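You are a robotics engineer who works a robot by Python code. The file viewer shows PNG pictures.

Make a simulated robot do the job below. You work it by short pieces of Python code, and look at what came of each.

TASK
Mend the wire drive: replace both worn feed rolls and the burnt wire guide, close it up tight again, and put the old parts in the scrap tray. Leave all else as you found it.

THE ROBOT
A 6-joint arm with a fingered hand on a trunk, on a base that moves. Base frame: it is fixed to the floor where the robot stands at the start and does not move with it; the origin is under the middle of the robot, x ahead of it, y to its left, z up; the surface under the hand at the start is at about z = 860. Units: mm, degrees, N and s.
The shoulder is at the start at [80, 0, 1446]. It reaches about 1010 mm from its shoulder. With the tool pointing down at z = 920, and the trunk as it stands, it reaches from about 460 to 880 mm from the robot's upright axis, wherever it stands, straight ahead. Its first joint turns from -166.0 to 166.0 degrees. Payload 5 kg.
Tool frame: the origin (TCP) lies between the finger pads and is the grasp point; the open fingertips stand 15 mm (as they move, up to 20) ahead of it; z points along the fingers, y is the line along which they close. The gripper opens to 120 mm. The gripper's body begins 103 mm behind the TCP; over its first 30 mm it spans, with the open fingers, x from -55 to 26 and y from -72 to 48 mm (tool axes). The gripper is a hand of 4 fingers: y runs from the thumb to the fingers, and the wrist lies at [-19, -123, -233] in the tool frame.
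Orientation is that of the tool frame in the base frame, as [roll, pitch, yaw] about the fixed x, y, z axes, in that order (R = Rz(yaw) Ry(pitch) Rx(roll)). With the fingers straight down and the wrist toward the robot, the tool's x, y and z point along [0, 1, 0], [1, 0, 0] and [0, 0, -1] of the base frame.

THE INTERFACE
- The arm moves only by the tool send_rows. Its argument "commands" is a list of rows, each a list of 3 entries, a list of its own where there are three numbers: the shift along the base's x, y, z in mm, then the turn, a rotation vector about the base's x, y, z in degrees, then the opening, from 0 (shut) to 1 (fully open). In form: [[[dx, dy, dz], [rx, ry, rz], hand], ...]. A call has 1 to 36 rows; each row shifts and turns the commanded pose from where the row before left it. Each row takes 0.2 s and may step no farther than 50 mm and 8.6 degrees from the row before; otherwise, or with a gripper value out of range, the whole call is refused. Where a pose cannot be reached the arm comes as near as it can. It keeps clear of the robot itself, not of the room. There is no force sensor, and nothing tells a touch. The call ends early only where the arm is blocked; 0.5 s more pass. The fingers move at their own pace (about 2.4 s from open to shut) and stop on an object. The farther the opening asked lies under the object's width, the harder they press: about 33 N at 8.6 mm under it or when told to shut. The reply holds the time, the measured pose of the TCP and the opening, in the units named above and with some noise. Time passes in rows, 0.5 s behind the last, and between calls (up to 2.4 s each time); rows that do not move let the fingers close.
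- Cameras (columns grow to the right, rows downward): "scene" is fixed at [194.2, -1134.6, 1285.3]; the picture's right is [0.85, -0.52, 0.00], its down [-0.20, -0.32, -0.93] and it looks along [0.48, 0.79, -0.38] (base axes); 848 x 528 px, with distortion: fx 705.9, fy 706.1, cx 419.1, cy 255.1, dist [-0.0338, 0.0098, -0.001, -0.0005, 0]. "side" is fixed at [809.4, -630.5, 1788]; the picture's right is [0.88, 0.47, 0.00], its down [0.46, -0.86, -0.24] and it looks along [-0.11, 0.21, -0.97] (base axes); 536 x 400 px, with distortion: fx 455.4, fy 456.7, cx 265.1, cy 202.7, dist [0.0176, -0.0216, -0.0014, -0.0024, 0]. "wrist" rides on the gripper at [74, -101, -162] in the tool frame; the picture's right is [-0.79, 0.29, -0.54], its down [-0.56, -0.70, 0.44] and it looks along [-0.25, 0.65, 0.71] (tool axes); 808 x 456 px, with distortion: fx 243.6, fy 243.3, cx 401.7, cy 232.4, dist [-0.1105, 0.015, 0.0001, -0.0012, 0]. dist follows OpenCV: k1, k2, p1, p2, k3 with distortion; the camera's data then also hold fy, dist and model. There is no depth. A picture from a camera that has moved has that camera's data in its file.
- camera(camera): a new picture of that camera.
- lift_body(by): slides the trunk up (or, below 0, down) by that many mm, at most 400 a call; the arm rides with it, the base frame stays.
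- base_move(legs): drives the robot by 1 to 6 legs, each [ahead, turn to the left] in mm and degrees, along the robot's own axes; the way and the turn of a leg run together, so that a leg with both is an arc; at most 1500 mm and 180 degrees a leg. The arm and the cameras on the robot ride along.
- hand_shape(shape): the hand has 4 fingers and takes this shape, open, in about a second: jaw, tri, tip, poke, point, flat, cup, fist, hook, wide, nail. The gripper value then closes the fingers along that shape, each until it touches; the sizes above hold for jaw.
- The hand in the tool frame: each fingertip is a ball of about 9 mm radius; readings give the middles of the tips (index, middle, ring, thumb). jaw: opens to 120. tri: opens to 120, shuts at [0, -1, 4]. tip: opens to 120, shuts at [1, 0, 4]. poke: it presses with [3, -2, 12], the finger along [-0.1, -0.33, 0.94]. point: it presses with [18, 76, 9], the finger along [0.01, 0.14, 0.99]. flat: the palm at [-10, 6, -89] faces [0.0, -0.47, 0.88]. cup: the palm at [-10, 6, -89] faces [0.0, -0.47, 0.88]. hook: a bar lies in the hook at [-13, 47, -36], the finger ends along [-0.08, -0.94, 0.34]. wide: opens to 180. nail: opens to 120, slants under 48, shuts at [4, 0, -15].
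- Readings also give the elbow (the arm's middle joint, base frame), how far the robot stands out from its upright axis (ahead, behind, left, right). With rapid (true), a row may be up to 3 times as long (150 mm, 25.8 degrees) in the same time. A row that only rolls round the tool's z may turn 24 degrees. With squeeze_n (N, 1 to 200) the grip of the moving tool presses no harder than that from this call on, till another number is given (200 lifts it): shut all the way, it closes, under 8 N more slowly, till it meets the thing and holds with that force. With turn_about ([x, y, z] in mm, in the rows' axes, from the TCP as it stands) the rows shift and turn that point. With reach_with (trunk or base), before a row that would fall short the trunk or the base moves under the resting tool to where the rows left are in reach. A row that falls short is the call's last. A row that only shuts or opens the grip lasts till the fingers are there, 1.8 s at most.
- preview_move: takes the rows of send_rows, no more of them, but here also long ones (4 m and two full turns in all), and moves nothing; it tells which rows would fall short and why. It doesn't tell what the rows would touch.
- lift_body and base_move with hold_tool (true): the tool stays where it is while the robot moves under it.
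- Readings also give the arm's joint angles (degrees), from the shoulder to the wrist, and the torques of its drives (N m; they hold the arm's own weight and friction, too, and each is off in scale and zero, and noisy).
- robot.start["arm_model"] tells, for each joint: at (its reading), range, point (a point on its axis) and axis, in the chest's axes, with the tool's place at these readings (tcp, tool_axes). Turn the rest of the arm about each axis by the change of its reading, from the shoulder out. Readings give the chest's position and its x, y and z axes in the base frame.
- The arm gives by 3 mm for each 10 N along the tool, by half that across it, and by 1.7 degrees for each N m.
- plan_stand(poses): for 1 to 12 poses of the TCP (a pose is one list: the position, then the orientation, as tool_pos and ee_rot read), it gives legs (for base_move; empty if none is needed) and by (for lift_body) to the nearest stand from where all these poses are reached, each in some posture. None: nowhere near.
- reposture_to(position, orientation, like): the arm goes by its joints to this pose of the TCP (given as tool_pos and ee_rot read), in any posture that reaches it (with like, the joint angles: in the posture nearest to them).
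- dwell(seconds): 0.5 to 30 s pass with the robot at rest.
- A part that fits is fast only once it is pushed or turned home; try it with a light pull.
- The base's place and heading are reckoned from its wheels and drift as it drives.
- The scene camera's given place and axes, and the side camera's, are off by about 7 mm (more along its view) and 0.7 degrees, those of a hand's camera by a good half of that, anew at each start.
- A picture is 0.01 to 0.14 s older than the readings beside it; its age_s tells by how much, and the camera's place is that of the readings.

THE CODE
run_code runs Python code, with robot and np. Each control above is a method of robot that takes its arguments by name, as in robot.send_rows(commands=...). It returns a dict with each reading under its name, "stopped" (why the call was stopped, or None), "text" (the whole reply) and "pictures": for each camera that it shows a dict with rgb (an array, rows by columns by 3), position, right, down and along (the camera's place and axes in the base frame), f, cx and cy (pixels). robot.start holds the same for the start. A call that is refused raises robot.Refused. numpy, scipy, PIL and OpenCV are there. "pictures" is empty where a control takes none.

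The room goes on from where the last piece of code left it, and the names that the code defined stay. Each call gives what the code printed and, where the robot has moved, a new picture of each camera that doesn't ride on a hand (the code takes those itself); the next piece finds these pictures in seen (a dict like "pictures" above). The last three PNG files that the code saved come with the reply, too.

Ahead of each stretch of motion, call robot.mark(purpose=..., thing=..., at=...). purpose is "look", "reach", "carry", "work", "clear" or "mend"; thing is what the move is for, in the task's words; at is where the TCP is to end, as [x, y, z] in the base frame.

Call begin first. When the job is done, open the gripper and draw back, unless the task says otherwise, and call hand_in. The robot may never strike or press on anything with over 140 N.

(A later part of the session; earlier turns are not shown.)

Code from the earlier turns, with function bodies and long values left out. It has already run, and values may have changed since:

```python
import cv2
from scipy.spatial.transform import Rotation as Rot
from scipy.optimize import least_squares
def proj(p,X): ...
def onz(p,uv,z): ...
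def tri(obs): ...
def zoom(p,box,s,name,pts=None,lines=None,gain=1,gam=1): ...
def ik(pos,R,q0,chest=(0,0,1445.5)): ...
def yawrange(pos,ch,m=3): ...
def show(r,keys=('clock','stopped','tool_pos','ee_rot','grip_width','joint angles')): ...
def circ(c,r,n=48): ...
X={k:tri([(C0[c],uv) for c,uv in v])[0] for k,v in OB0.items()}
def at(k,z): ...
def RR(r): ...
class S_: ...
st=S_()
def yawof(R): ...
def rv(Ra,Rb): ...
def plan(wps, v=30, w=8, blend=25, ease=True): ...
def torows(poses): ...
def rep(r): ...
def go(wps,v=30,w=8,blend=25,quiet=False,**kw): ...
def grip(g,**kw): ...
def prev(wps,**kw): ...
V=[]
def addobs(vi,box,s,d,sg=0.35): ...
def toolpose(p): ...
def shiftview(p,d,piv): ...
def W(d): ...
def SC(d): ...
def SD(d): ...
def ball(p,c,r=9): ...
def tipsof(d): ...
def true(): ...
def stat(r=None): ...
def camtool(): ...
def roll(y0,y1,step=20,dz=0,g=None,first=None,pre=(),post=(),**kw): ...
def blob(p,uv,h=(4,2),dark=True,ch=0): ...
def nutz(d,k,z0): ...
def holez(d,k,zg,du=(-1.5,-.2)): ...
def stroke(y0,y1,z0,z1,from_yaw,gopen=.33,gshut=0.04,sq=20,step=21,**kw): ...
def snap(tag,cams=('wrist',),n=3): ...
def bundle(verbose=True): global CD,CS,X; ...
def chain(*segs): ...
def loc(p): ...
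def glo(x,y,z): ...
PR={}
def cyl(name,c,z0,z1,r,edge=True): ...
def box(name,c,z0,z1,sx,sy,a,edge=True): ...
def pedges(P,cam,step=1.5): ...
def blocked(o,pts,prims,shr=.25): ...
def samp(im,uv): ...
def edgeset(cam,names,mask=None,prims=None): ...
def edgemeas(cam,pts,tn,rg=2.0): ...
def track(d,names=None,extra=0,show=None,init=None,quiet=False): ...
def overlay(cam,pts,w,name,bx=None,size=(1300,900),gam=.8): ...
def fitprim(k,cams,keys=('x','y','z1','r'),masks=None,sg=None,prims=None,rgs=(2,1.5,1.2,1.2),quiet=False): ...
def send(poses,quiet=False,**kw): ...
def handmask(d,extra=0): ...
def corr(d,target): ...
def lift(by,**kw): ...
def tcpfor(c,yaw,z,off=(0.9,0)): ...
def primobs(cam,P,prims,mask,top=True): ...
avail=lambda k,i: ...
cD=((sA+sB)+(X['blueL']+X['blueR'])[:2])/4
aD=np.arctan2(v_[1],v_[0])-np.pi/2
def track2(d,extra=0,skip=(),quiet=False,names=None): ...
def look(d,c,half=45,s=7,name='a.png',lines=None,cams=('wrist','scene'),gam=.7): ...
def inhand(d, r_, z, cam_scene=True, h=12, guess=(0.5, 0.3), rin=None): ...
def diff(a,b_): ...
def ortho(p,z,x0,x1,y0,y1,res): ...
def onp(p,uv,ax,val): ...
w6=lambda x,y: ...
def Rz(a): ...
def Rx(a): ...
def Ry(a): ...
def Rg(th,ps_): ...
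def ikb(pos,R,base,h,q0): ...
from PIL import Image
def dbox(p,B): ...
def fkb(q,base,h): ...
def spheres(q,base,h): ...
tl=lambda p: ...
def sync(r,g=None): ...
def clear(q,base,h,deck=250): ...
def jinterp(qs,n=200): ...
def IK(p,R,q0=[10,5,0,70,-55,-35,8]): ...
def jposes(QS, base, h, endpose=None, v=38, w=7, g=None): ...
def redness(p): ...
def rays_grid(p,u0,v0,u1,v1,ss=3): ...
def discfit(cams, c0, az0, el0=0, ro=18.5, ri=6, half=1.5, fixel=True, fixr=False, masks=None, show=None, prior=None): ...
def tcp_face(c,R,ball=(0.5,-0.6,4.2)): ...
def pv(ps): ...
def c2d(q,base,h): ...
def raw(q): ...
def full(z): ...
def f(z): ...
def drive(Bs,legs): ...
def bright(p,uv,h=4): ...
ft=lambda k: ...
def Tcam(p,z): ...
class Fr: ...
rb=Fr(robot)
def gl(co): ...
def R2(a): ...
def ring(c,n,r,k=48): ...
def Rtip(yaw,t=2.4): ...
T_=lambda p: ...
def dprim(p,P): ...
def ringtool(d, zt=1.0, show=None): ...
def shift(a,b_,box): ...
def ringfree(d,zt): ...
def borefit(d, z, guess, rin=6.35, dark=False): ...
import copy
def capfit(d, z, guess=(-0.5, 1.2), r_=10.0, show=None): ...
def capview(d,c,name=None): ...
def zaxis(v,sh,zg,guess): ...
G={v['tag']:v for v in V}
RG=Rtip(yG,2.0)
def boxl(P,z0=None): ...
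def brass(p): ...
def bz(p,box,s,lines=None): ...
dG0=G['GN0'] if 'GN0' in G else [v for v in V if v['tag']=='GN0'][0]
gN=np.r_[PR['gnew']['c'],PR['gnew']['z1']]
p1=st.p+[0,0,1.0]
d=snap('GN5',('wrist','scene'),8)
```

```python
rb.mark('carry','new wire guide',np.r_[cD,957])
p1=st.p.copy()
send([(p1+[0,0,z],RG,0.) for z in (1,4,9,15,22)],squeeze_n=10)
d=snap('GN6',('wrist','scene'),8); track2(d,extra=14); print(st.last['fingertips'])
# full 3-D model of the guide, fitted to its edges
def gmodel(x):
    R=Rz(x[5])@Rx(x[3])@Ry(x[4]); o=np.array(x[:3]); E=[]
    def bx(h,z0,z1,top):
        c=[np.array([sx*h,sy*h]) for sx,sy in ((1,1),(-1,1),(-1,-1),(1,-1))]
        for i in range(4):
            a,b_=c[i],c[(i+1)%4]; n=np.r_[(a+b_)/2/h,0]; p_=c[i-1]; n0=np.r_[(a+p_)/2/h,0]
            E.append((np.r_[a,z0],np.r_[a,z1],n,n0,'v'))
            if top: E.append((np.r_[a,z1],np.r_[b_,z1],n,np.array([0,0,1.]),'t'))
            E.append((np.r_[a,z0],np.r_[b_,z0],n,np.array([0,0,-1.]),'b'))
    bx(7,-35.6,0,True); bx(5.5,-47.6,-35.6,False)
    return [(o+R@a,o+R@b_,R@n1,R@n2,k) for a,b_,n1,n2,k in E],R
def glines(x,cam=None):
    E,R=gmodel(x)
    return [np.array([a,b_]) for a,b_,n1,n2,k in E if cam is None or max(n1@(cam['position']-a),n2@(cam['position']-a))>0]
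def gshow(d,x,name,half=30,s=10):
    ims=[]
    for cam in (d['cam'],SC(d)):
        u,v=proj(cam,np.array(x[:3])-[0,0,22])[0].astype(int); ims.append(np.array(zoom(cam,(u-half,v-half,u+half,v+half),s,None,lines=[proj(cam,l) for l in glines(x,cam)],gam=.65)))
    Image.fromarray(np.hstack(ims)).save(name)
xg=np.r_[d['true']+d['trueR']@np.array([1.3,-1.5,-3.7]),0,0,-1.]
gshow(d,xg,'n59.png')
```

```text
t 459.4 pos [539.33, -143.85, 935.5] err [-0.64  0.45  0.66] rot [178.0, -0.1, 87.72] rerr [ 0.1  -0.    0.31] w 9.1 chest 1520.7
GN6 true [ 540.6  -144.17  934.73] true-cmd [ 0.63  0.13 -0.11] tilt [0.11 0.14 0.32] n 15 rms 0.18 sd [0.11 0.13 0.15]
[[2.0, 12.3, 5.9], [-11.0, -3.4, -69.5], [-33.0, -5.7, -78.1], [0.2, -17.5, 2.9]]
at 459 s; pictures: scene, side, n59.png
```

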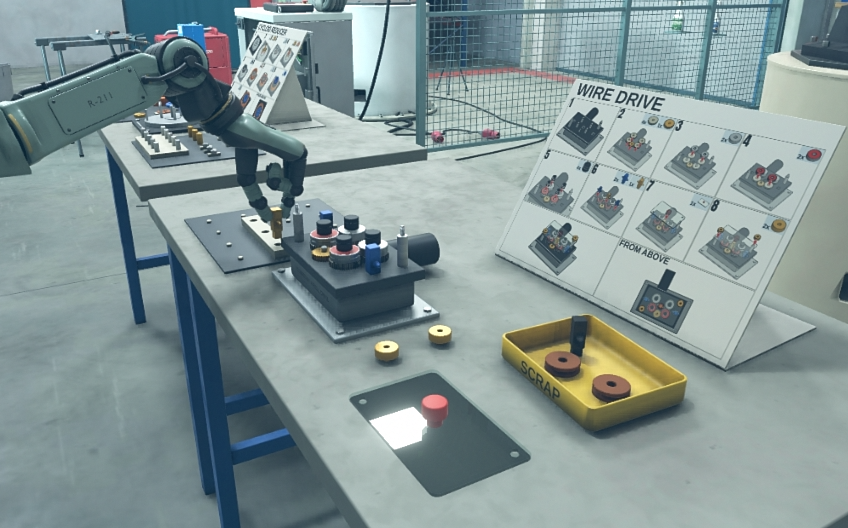

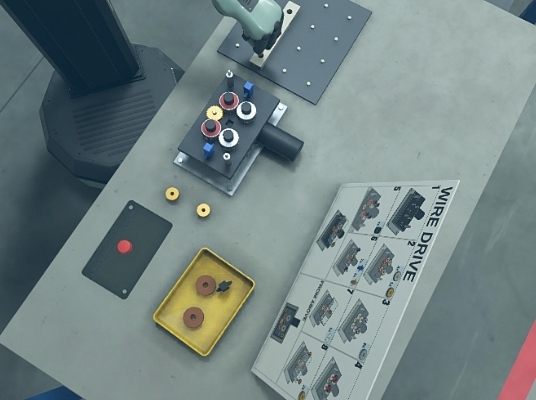

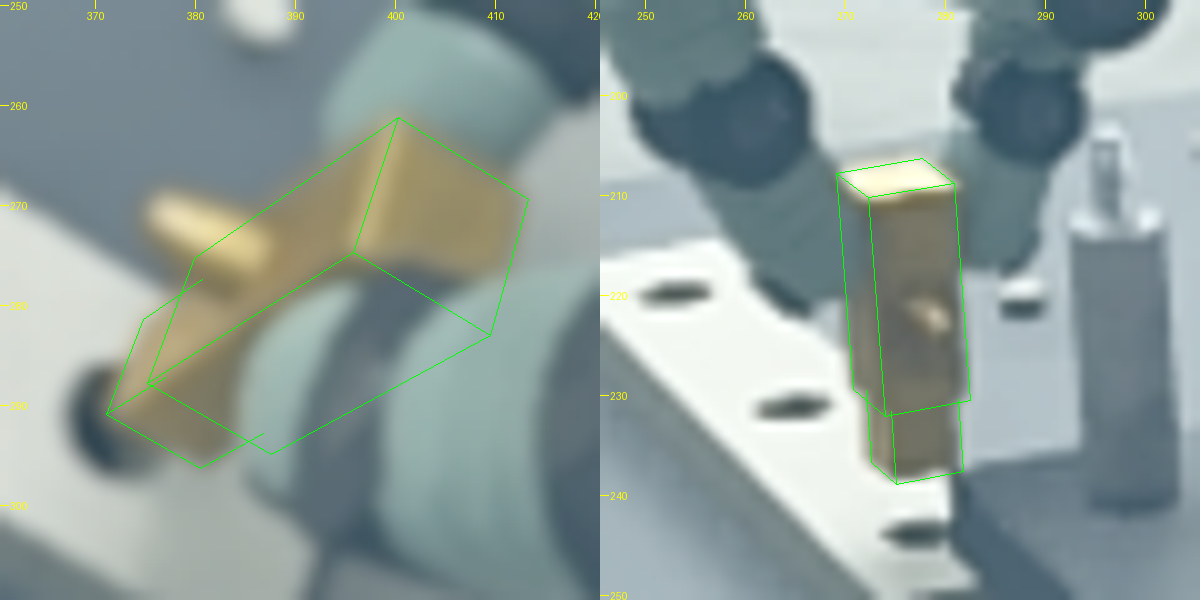

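```python
def gfit(d,x0,sg=(1,1,.7,1.5,1.5,3),occ=True):
    x=np.array(x0,float); f=np.array(d['r']['fingertips'],float); uv=proj(camtool(),f)
    m=np.zeros((456,808),np.uint8); cv2.fillPoly(m,[np.array([(382,294),(384,283),(391,276),(399,274),(410,275),(430,270),(470,270),(470,340),(383,340)],np.int32)],1); cv2.ellipse(m,(381,274),(9,5),28,0,360,1,-1)
    for rg in (1.5,1.2,1.0):
        M=[]
        for ci,cam in enumerate((d['cam'],SC(d))):
            E,R=gmodel(x)
            for j,(a,b_,n1,n2,k) in enumerate(E):
                v1,v2=n1@(cam['position']-a)>0,n2@(cam['position']-a)>0
                if not(v1 or v2) or (k=='b' and j<12 and ci==0 and False): continue
                ts=np.linspace(.15,.85,max(3,int(np.linalg.norm(b_-a)/1.5))); P_=a+ts[:,None]*(b_-a); u=proj(cam,P_).round().astype(int); ok=np.ones(len(ts),bool)
                if ci==0: ok&=m[u[:,1],u[:,0]]==0
                else: ok&=~((k=='v')&(P_[:,2]>x[2]-20)&(j in (3,6)))
                if j>=12 and k=='v' and ci==0: ok&=ts<.45
                if occ:
                    for i_,p_ in enumerate(P_):
                        dd=cam['position']-p_; dd/=np.linalg.norm(dd)
                        if ok[i_] and any(dprim(p_+dd*s_,PR[q])<1 for q in PR if q not in('gnew','plate','body','motor') and np.linalg.norm(PR[q]['c']-p_[:2])<110 for s_ in np.arange(3,110,4)): ok[i_]=False
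                if ok.sum()>=2: M.append((cam,j,ts[ok])+edgemeas(cam,P_[ok],np.tile((b_-a)/np.linalg.norm(b_-a),(ok.sum(),1)),rg))
        def f_(z):
            E,R=gmodel(z); r=[(z-x0)/sg]
            for cam,j,ts,q,n,w in M:
                a,b_=E[j][:2]; e=((proj(cam,a+ts[:,None]*(b_-a))-q)*n).sum(1); r.append(np.sign(e)*np.sqrt(np.log1p((e/.4)**2))*.4*w/.6)
            return np.concatenate(r)
        s=least_squares(f_,x); x=s.x
    return x,np.sqrt(np.diag(np.linalg.inv(s.jac.T@s.jac)))
xg,sd=gfit(d,xg); print(xg,sd)
def gtool(d,x):
    R=gmodel(x)[1]; return d['trueR'].T@(x[:3]-d['true']),d['trueR'].T@R
tg,Rgt=gtool(d,xg); print(tg); d6=d
Rwant=Rz(np.degrees(aD))@Rgt.T; print('turn',rv(d['trueR'],Rwant))
dR=d['trueR']@d['cmdR'].T; RG2=dR.T@Rwant
top=np.r_[cD,923.7+47.6+5]; pH=top-Rwant@tg; b=np.array([.3,.4,-.8])
go([(st.p+[0,0,45],None,None),((546,-185,1022),RG2,None),(pH+[-2,22,52]-b,RG2,None),(pH+[0,0,45]-b,RG2,None),(pH-b,RG2,None)],v=24,blend=12)
d=snap('GN7',('wrist','scene'),8); track2(d,extra=22); print(st.last['fingertips'])
def gpred(d,tg,Rgt):
    R=d['trueR']@Rgt; e=Rot.from_matrix(R).as_euler('ZXY',degrees=True); return np.r_[d['true']+d['trueR']@tg,e[1],e[2],e[0]]
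x0=gpred(d,tg,Rgt); xg,sd=gfit(d,x0); print(x0,xg,sd); bot=lambda x:x[:3]+gmodel(x)[1]@[0,0,-47.6]; print('bottom',bot(x0),bot(xg),cD)
gshow(d,xg,'n60.png')
```

```text
[ 538.76 -142.06  938.44   -0.57    0.39    1.28] [0.23 0.17 0.16 0.35 0.42 0.89]
[ 2.05 -1.8  -3.76]
turn [ 0.57 -0.4  -3.89]
t 462.7 pos [569.17, -337.65, 973.5] err [-0.72 -1.63  0.11] rot [177.8, -0.4, 83.42] rerr [-0.19  0.18 -0.1 ] w 8.5 chest 1520.7
GN7 true [ 570.21 -336.61  973.07] true-cmd [ 0.32 -0.59 -0.32] tilt [-0.21  0.17  0.02] n 15 rms 0.19 sd [0.14 0.08 0.25]
[[2.3, 12.2, 5.0], [-11.0, -3.4, -69.5], [-33.0, -5.7, -78.1], [1.4, -16.7, 3.2]]
[ 568.51 -334.38  976.77   -0.32    0.01   -2.91] [ 568.92 -334.01  976.5    -0.16   -0.21   -5.17] [0.23 0.15 0.18 0.38 0.69 1.54]
bottom [ 568.49 -334.65  929.17] [ 569.08 -334.16  928.9 ] [ 568.48 -333.42]
at 463 s; pictures: scene, side, n60.png
```

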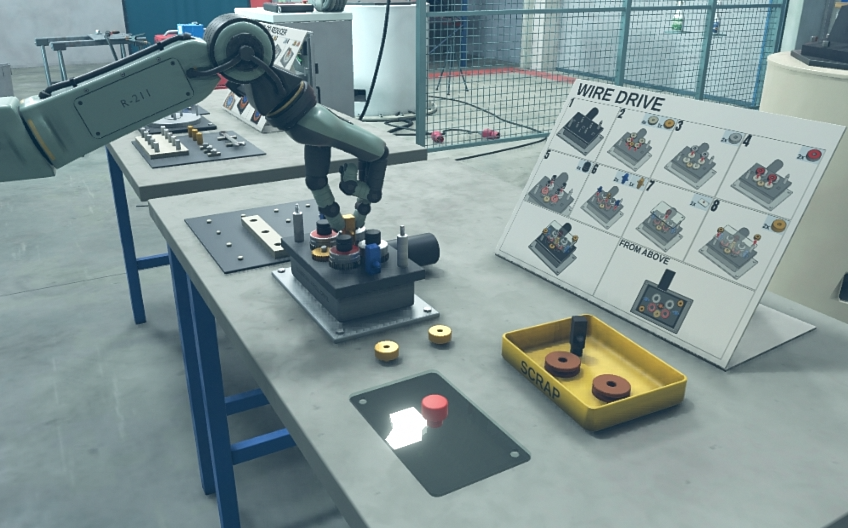

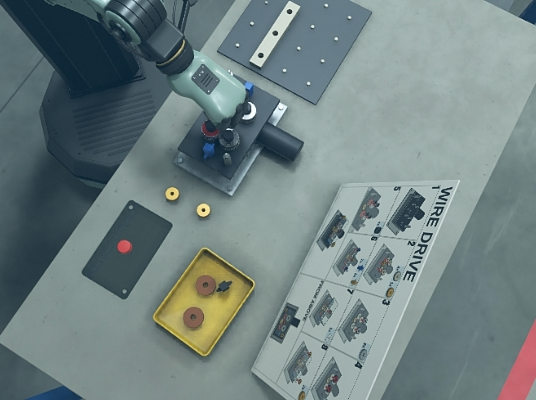

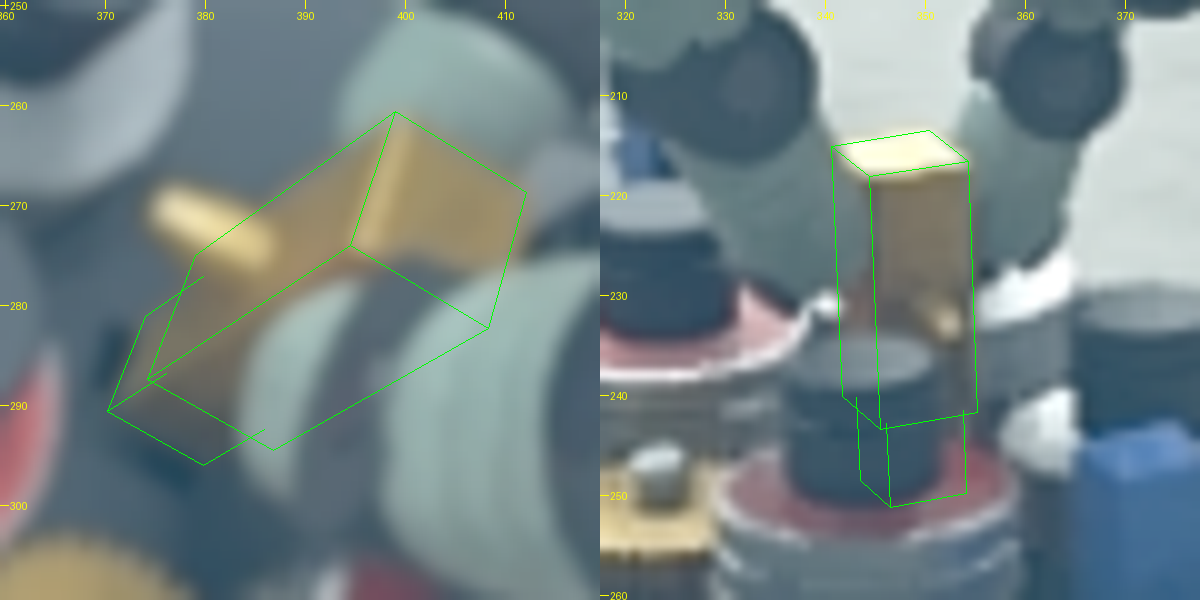

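```python
G={v['tag']:v for v in V}
sock=lambda s=6,c=cD:np.array([np.r_[c+R2(aD)@(np.array(q)*s),923.7] for q in [(1,1),(-1,1),(-1,-1),(1,-1),(1,1)]])
def enh(cam,c,h,s,lines,lo=2,hi=70):
    u,v=proj(cam,c)[0].astype(int); im=cam['rgb'].astype(float); sub=im[v-h:v+h,u-h:u+h]; a,b_=np.percentile(sub,lo),np.percentile(sub,hi)
    return np.array(zoom((np.clip((im-a)/(b_-a),0,1)*255).astype(np.uint8),(u-h,v-h,u+h,v+h),s,None,lines=[proj(cam,l) for l in lines]))
cs=np.r_[cD,923.7]
sh_=[l for l in glines(xg)][12:]
Image.fromarray(np.hstack([enh(d['cam'],cs,16,15,[sock()]),enh(d['cam'],cs,16,15,[]),enh(G['T11']['cam'],cs,16,15,[sock()]),enh(G['G5']['cam'],cs,16,15,[sock()])])).save('n61.png')
print(proj(d['cam'],sock()),proj(d['cam'],np.array(sh_).reshape(-1,3)).round(1)[[0,4,8,12]], shift(d6,d,(374,264,392,280)),shift(d6,d,(392,260,412,274)))
```

```text
[[370.25 282.55]
 [366.61 293.08]
 [377.05 298.36]
 [380.33 287.83]
 [370.25 282.55]] [[374.  281.2]
 [370.3 290.7]
 [379.8 296.1]
 [383.2 286.5]] [0.12 0.04] [0.09 0.09]
at 463 s; pictures: n61.png
```

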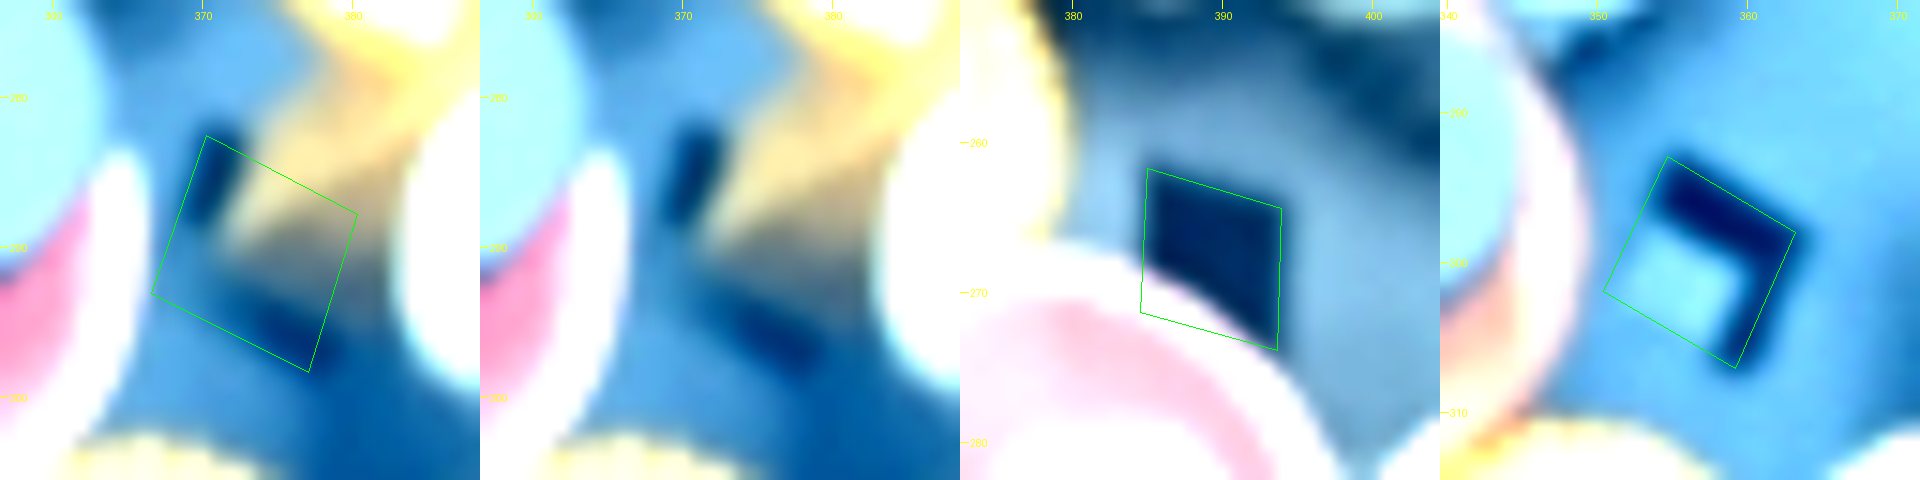

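```python
p0=st.p+[0,1.1,0]
rb.mark('work','new wire guide',np.r_[p0[:2],956.5])
send([(p0+[0,dy,-z],RG2,0.) for dy,z in ((.3,1.5),(.2,3),(0,4.5),(0,5.8),(0,7),(0,8.2))])
d=snap('GN8',('wrist','scene'),6); track2(d,extra=22)
x0=gpred(d,tg,Rgt); print(x0,'bottom',bot(x0),shift(d6,d,(374,264,392,280)),shift(d6,d,(392,260,412,274)))
gshow(d,x0,'n62.png')
```

```text
t 464.2 pos [569.32, -335.05, 964.8] err [-0.57 -0.13 -0.39] rot [177.8, -0.4, 83.42] rerr [-0.19  0.18 -0.1 ] w 8.5 chest 1520.7
GN8 true [ 569.99 -334.35  964.75] true-cmd [ 0.09  0.57 -0.44] tilt [-0.2   0.17  0.01] n 14 rms 0.11 sd [0.13 0.07 0.22]
[ 568.28 -332.12  968.45   -0.31    0.02   -2.93] bottom [ 568.26 -332.38  920.85] [0.03 0.19] [0.09 0.1 ]
at 464 s; pictures: scene, side, n62.png
```

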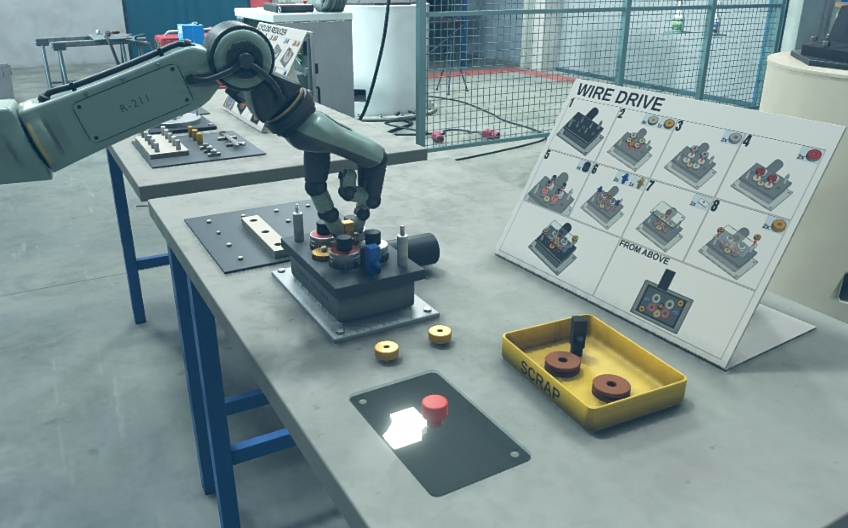

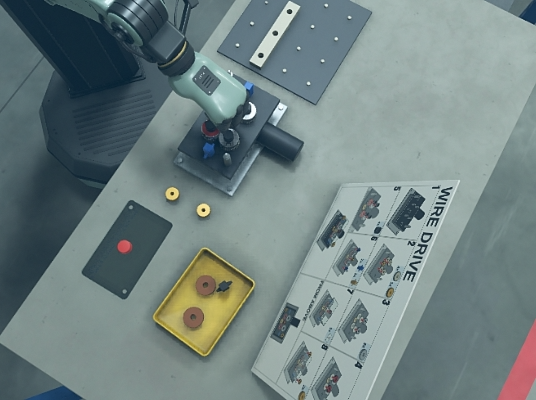

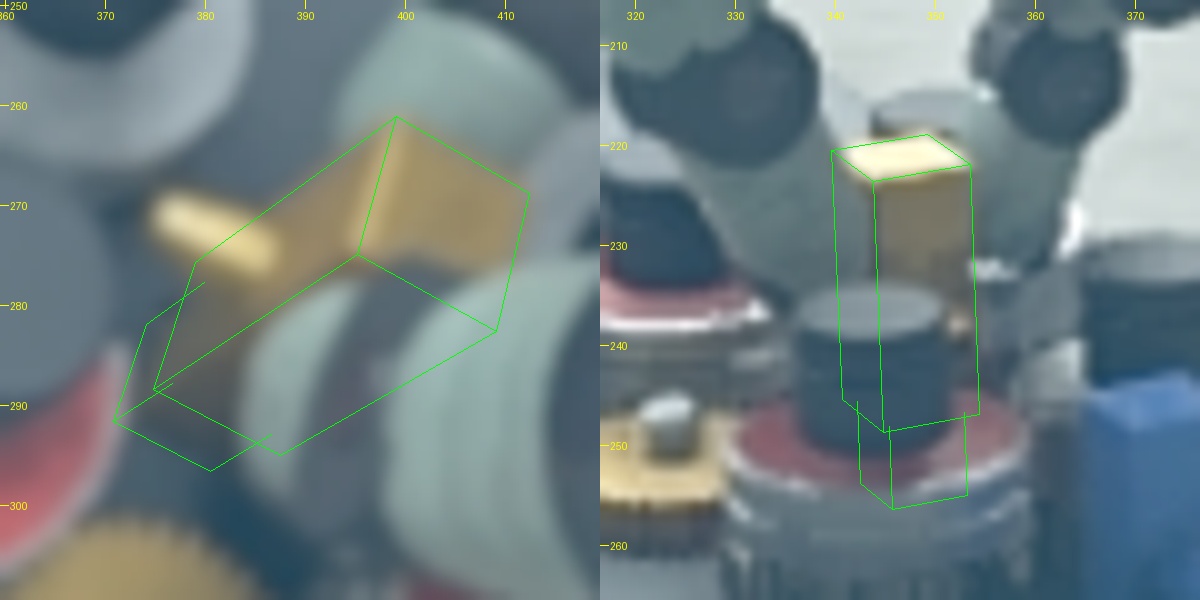

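```python
p0=st.p+[.1,-.8,0]
send([(p0+[0,0,-z],RG2,0.) for z in (2.5,5.5,8,9.5)],quiet=True)
d=snap('GN9',('wrist','scene'),4); track2(d,extra=22); print(gpred(d,tg,Rgt),shift(d6,d,(392,260,412,274)))
if d['true'][2]<957.5:
    send([(p0+[0,0,-z],RG2,0.) for z in (9.5,10,13,16.5,18.5)],squeeze_n=20,quiet=True)
    d=snap('GN10',('wrist','scene'),4); track2(d,extra=22); print(gpred(d,tg,Rgt),shift(d6,d,(392,260,412,274)),st.last['fingertips'])
    gshow(d,np.r_[cD,960,0,0,-2.6],'n63.png')
```

```text
GN9 true [ 570.62 -335.01  956.36] true-cmd [0.63 0.71 0.67] tilt [-0.2   0.17 -0.01] n 12 rms 0.13 sd [0.16 0.07 0.25]
[ 568.92 -332.78  960.06   -0.31    0.01   -2.95] [0.13 0.07]
GN10 true [ 570.69 -335.25  954.77] true-cmd [0.69 0.47 8.08] tilt [-0.2  -0.33  0.02] n 13 rms 0.19 sd [0.15 0.07 0.22]
[ 568.95 -333.02  958.45   -0.28   -0.48   -2.92] [0.73 0.14] [[2.2, 11.4, 5.7], [-10.5, -3.2, -70.8], [-32.3, -4.4, -77.2], [0.2, -16.7, 2.3]]
at 466 s; pictures: scene, side, n63.png
```

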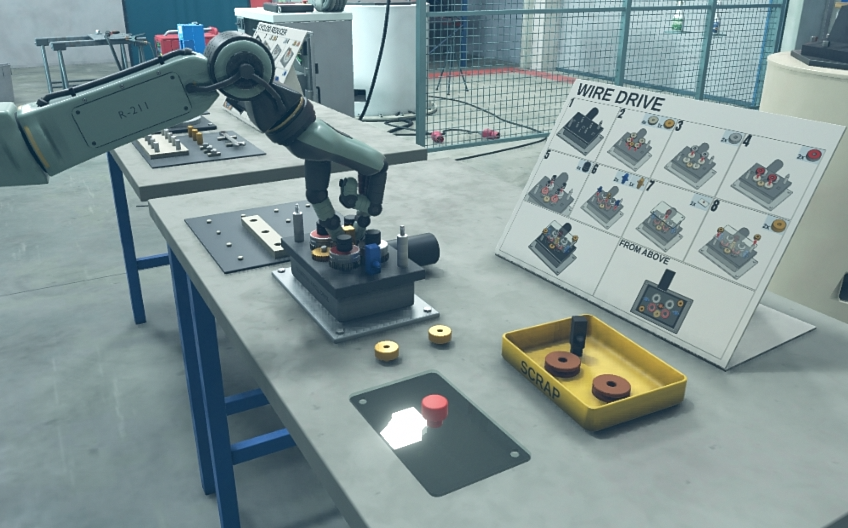

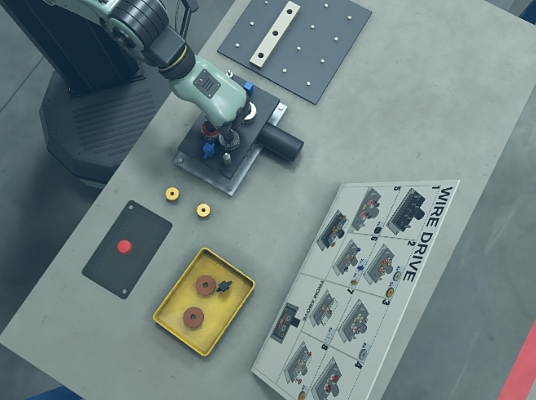

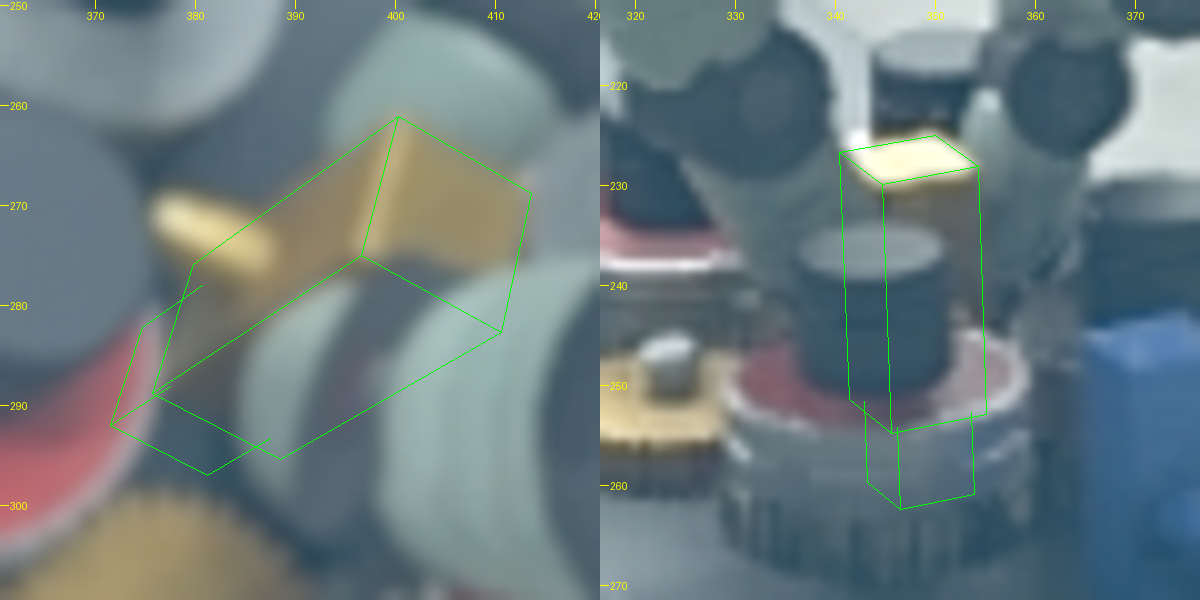

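```python
dK2,dK3=V[31],V[32]
sA=np.array([529.15,-257.0]); sB=np.array([608.0,-409.8])
L=[circ(np.r_[s,971+22],4) for s in (sA,sB)]+[circ(np.r_[s,979.2],3) for s in (sA,sB)]
zoom(dK3['cam'],(230,130,560,420),3.5,'n64.png',lines=[proj(dK3['cam'],l) for l in L],gam=.7)
dk=snap('cov',('scene','side'),8)
Image.fromarray(np.hstack([np.array(zoom(SC(dk),(340,360,540,505),5,None,gam=.8)),np.array(zoom(SD(dk),(70,190,185,311),6,None,gam=.8))[:725]])).save('n65.png')
print({k:v for k,v in X.items()})
```

```text
{'nutA': array([ 528.97, -256.98,  986.46]), 'nutB': array([ 607.8 , -410.07,  986.24]), 'knob': array([ 568.68, -333.25,  995.46]), 'pin': array([ 533.49, -331.76,  939.38]), 'new1': array([636.56,   1.13, 877.55]), 'new2': array([628.55, -82.87, 877.81]), 'h1': array([545.23, -13.13, 879.96]), 'h2': array([542.1 , -77.96, 880.18]), 'gnew': array([ 539.16, -142.68,  915.46]), 's1': array([ 477.63, -139.43,  869.9 ]), 's2': array([480.68, -74.7 , 869.81]), 's3': array([483.75, -10.29, 870.15]), 'm1': array([ 600.96, -145.18,  870.21]), 'm2': array([603.81, -80.54, 870.16]), 'm3': array([607.03, -16.17, 870.47]), 'm4': array([609.97,  48.44, 870.45]), 'f1': array([ 662.62, -148.02,  870.19]), 'f2': array([665.74, -83.35, 870.23]), 'f3': array([668.71, -18.88, 870.27]), 'f4': array([671.73,  45.92, 870.18]), 'matNR': array([ 443.01, -170.91,  863.38]), 'matFR': array([ 698.34, -184.92,  866.51]), 'matFL': array([711.22,  87.9 , 865.12]), 'plNL': array([ 510.82, -231.54,  923.59]), 'plNR': array([ 501.94, -430.2 ,  923.79]), 'plFR': array([ 626.3 , -435.24,  923.45]), 'plFL': array([ 635.1 , -237.06,  923.43]), 'bNL': array([ 511.79, -222.26,  870.92]), 'bNR': array([ 502.05, -437.29,  871.18]), 'bFR': array([ 624.76, -445.15,  873.05]), 'blueL': array([ 571.95, -257.64,  959.94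]), 'blueR': array([ 565.04, -409.07,  959.91]), 'capL': array([ 549.41, -298.84,  962.13]), 'capR': array([ 546.58, -366.1 ,  961.43]), 'capFL': array([ 590.31, -300.59,  962.09]), 'capFR': array([ 587.23, -368.25,  962.1 ]), 'shTL': array([ 979.14, -318.56, 1125.01]), 'shBL': array([ 829.61, -322.29,  864.74]), 'studB': array([ 608.1 , -409.65,  978.88]), 'k1': array([ 469.23, -359.69,  860.49]), 'k2': array([ 468.83, -424.37,  860.77]), 'k3': array([ 508.97, -472.15,  860.62]), 'pB': array([ 600.6, -509.1,  876.4]), 'pA': array([ 525.5, -509.5,  878. ]), 'rollFL': array([ 590.6 , -300.51,  944.4 ]), 'rollFR': array([ 587.24, -368.31,  944.47]), 'pinion': array([ 533.35, -331.91,  932.91]), 'postA': array([ 529.07, -256.91,  966.22]), 'postB': array([ 607.65, -410.26,  965.93]), 'rollL': array([ 549.78, -298.68,  944.28]), 'shR': array([ 546.53, -366.33,  953.71]), 'shL': array([ 549.67, -298.24,  953.17]), 'studA': array([ 529.17, -257.05,  979.43])}
at 466 s; pictures: n64.png, n65.png
```

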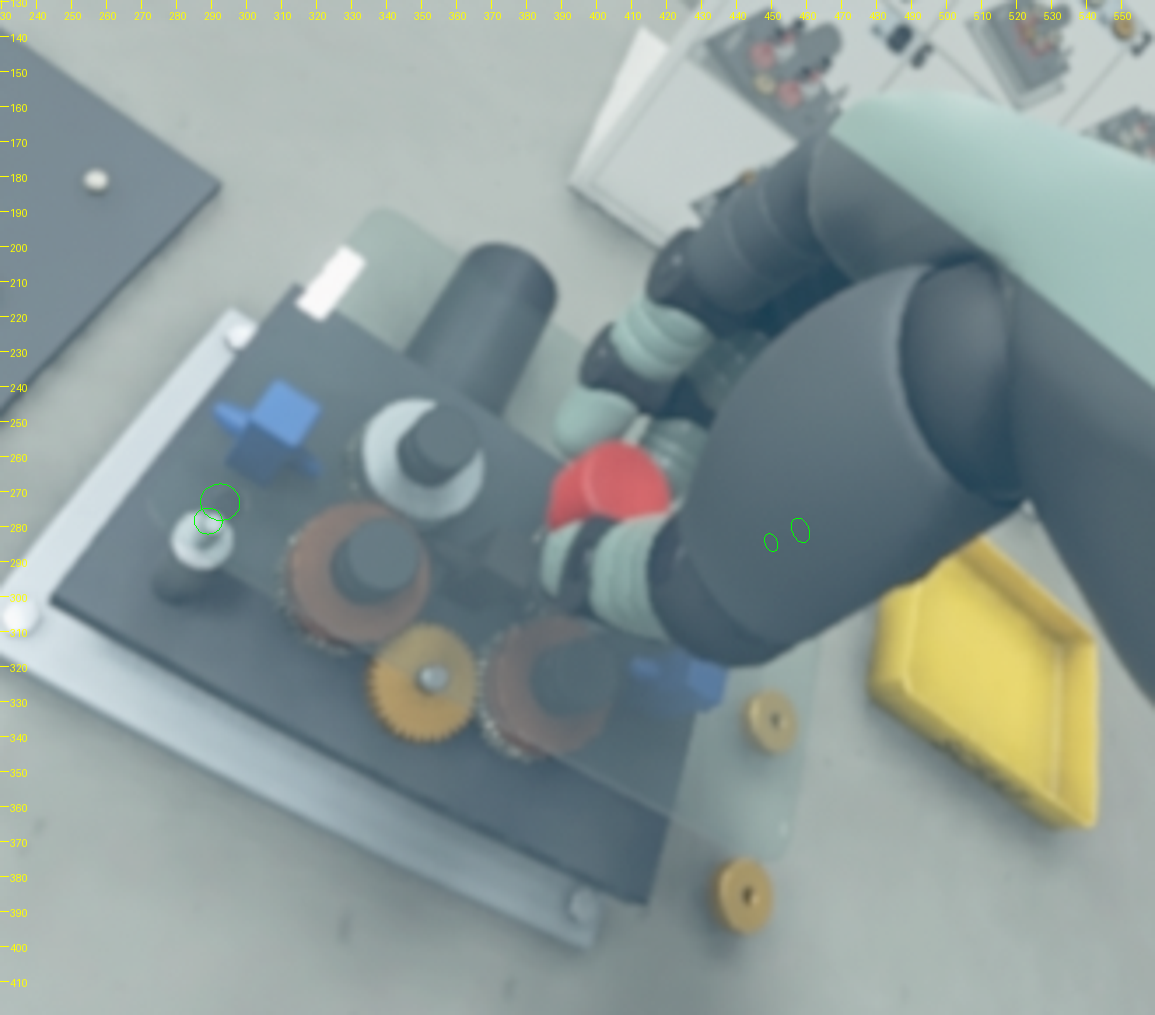

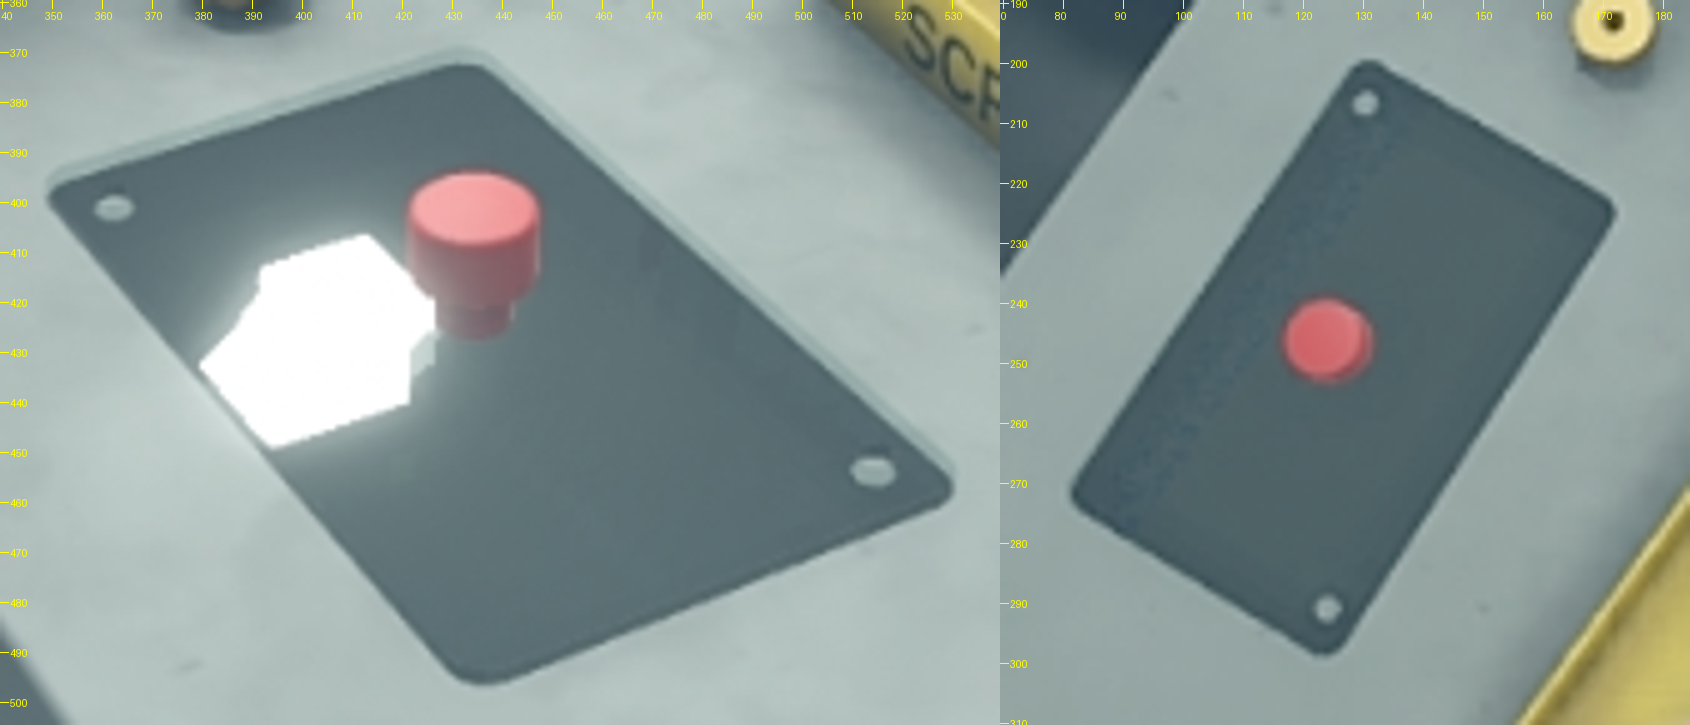

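```python
def spot(p,uv,h=(7,5)):
    u,v=int(round(uv[0])),int(round(uv[1])); a=p['rgb'][v-h[1]:v+h[1]+1,u-h[0]:u+h[0]+1].astype(float).mean(2); lo=np.median(np.r_[a[0],a[-1],a[:,0],a[:,-1]]); w=np.clip((a-lo)/(a.max()-lo)-.15,0,.7); g=np.mgrid[-h[1]:h[1]+1,-h[0]:h[0]+1]
    return np.array([u+(w*g[1]).sum()/w.sum(),v+(w*g[0]).sum()/w.sum()]),w.sum()/.7
H={}
for k,us,ud in (('A',(362,401),(130.3,206.6)),('B',(514,454),(124,291))):
    (a,ar),(b_,br)=spot(SC(dk),us),spot(SD(dk),ud,(3,3)); H[k]=(onz(SC(dk),a,860.7)+onz(SD(dk),b_,860.7))/2
    print(k,onz(SC(dk),a,860.7),onz(SD(dk),b_,860.7),tri([(SC(dk),a),(SD(dk),b_)]),'dia',2*np.sqrt(br/np.pi)*np.linalg.norm(H[k]-CD['position'])/CD['f'])
dAB=H['B']-H['A']; print('span',np.linalg.norm(dAB),np.linalg.norm(sB-sA),'angle',np.degrees(np.arctan2(dAB[1],dAB[0])),np.degrees(np.arctan2(*(sB-sA)[::-1])),'mid',(H['A']+H['B'])/2)
cyl('knob',(499.5,-649),875,889.5,12.5); fitprim('knob',[SC(dk),SD(dk)],keys=('x','y','z','r'))
```

```text
A [ 461.15 -574.15  860.7 ] [ 461.22 -572.86  860.7 ] (array([ 461.33, -573.05,  860.15]), [array([-0.3, -0.1]), array([0.1, 0.2])]) dia 8.33063196114842
B [ 541.17 -726.62  860.7 ] [ 541.25 -725.38  860.7 ] (array([ 541.4 , -725.73,  860.16]), [array([-0.4, -0.1]), array([0. , 0.2])]) dia 8.429900439353894
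span 172.21965287872337 171.94523110572158 angle -62.309110019281256 -62.704726118343864 mid [ 501.2  -649.76  860.7 ]
knob {'x': 501.67, 'y': -649.04, 'z': 889.09, 'r': 12.16} d [ 2.17 -0.04 -0.41 -0.34] n [61, 64]
at 466 s; pictures: none, as the robot has not moved
```

```python
box('guide',cD,923.7,960,14,14,aD); PR.pop('gnew')
p0=st.p.copy(); b=np.array([.5,.6,-.6])
rb.mark('clear','new wire guide',p0+[0,0,62])
send([(p0+[0,0,8],RG2,0.),(p0+[0,0,9.5],RG2,.19),(p0+[0,0,18],RG2,.21),(p0+[0,0,40],RG2,.3),(p0+[-2,-6,58],RG2,.38),(p0+[-4,-14,64],RG2,.45)],quiet=True)
d=snap('GN11',('wrist','scene'),4); track2(d); tmp=copy.deepcopy(PR); fitprim('guide',[d['cam'],SC(d)],keys=('x','y','z1','a'),masks=[handmask(d),None],prims=tmp)
look(d,np.r_[cD,950],45,7,'n66.png',lines=boxl(PR['guide'])[:1]);
r=rb.hand_shape(shape='tri'); st.last=r; st.g=1.
RK=Rtip(88,1.6); kc=np.array([501.5,-649.3,889.1]); pk=kc-RK@np.array([-.2,.8,-4.4])
rb.mark('reach','cover knob',pk)
ps=plan([((548,-440,1012),RK,None),((510,-610,965),RK,None),(pk+[0,0,35]-b,RK,None),(pk+[0,0,1]-b,RK,None)],v=32,blend=22); ps=[(p,R,max(.33,1-.08*(i+1))) for i,(p,R,g) in enumerate(ps)]
send(ps)
d=snap('KA0',('wrist','scene','side'),6); track2(d)
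zoom(d['cam'],(200,150,520,400),3.5,'n67.png',gam=.7,lines=[proj(d['cam'],circ(H['A'],4)),proj(d['cam'],circ(kc,12.3))])
```

```text
GN11 true [ 565.93 -349.45 1011.46] true-cmd [-0.06  0.27  0.77] tilt [-0.14  0.13  0.03] n 17 rms 0.19 sd [0.15 0.1  0.27]
guide {'x': 567.57, 'y': -332.16, 'z1': 956.54, 'a': -2.34} d [-0.91  1.26 -3.46  0.27] n [10, 19]
t 472.1 pos [500.98, -648.62, 884.9] err [ 0.65  1.06 -1.38] rot [178.4, -0.2, 88.02] rerr [ 0.2  -0.01  0.02] w 42.0 chest 1521.9
few features 0
at 472 s; pictures: scene, side, n66.png, n67.png
```

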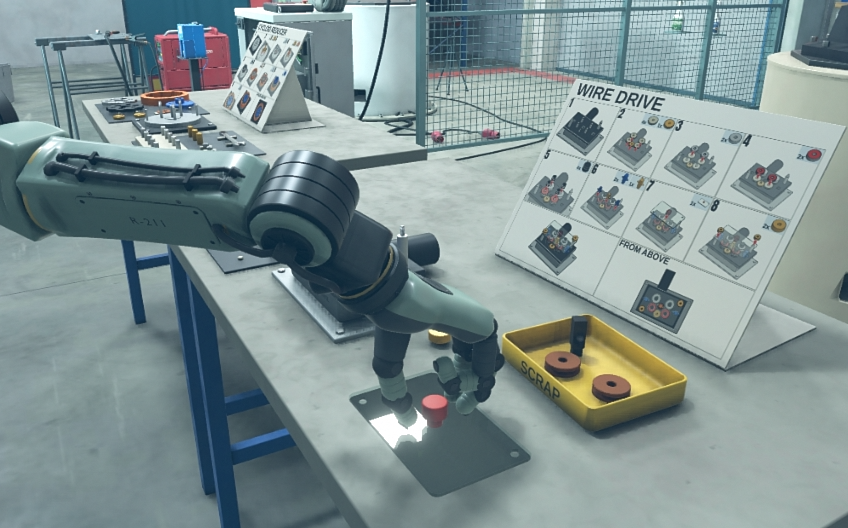

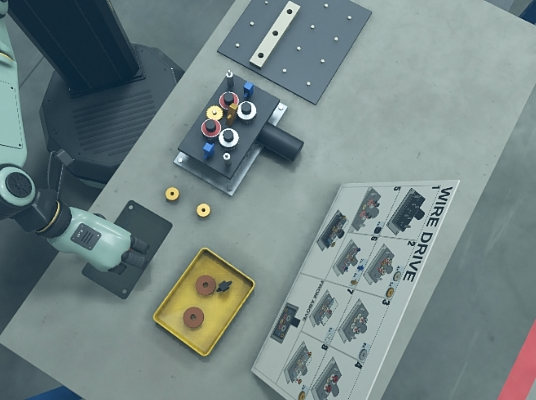

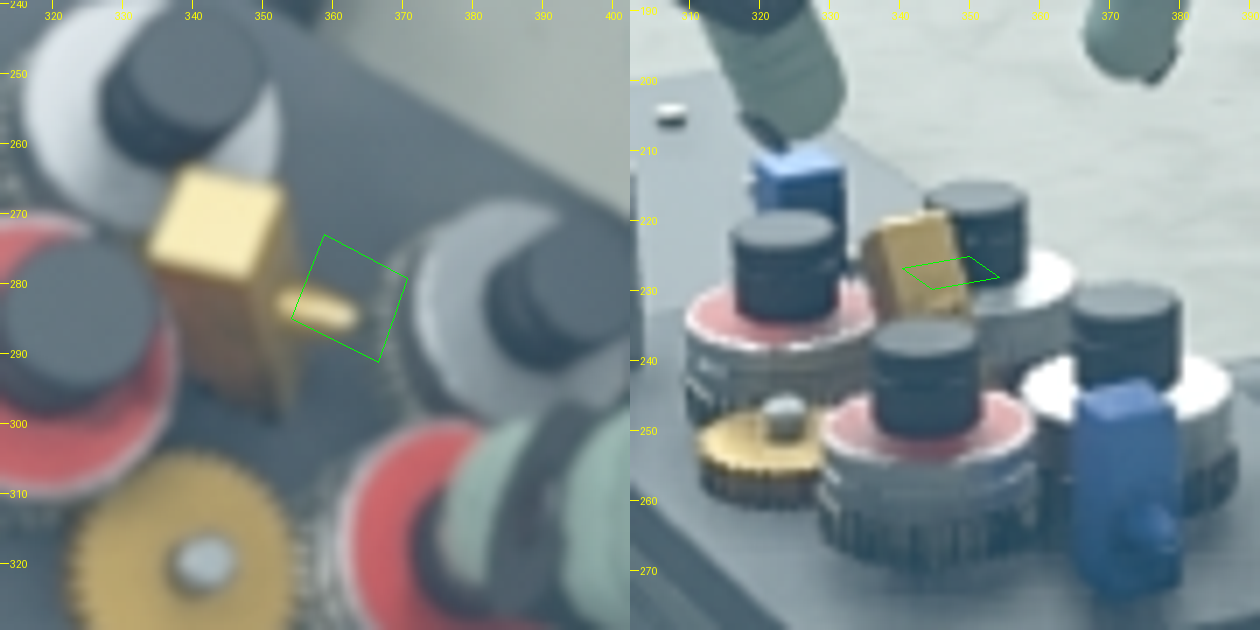

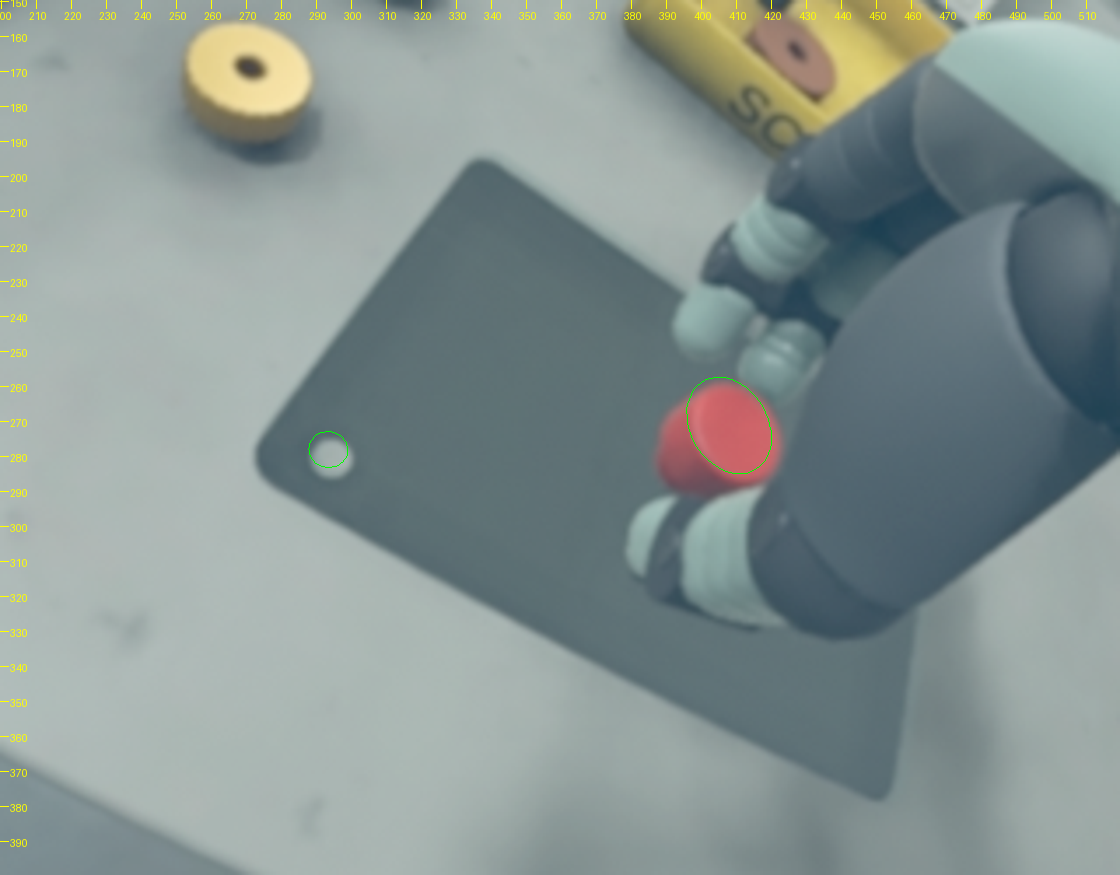

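```python
G={v['tag']:v for v in V}; g11=G['GN11']; dn=snap('gl',('side',),10)
cw=g11['cam']; cams=[cw,SC(g11),SD(dn)]
# top corners in the hand picture: (+x,+y),(-x,+y),(-x,-y),(+x,-y)
cu=np.array([(339,263),(333.7,275.8),(348,279),(353,266)])
def corners(x,z=0,h=7):
    R=gmodel(x)[1]; return np.array([x[:3]+R@np.array([sx*h,sy*h,z]) for sx,sy in ((1,1),(-1,1),(-1,-1),(1,-1))])
def f(x):
    R=gmodel(x)[1]
    return np.r_[(proj(cw,corners(x))-cu).ravel(),(proj(SC(g11),corners(x)[2:])-[(337.5,221),(346.5,219)]).ravel(),.7*(proj(cw,x[:3]+R@[0,-20,-21])-(362.5,285)).ravel(),.3*(bot(x)[:2]-cD)]
s=least_squares(f,[568,-313,965,-25,0,-3]); xl=s.x; print(xl,s.fun.round(1),bot(xl))
def show3(cams,x,name,half=(32,26,16)):
    ims=[]
    for cam,h in zip(cams,half):
        u,v=proj(cam,np.array(x[:3])+gmodel(x)[1]@[0,0,-18])[0].astype(int); ims.append(np.array(zoom(cam,(u-h,v-h,u+h,v+h),300/h,None,lines=[proj(cam,l) for l in glines(x,cam)],gam=.65))[:598,:598])
    Image.fromarray(np.hstack(ims)).save(name)
show3(cams,xl,'n68.png')
zoom(SD(dn),(210,92,254,136),16,'n69.png',gam=.6)
```

```text
[ 569.09 -310.73  962.71  -25.84   -0.9    -0.17] [-0.3  0.1  0.  -0.3  0.1 -0.1 -0.4  0.4  0.  -0.1  0.3 -0.1  0.7  0.4  0.4  0.6] [ 569.78 -331.48  919.88]
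at 472 s; pictures: n68.png, n69.png
```

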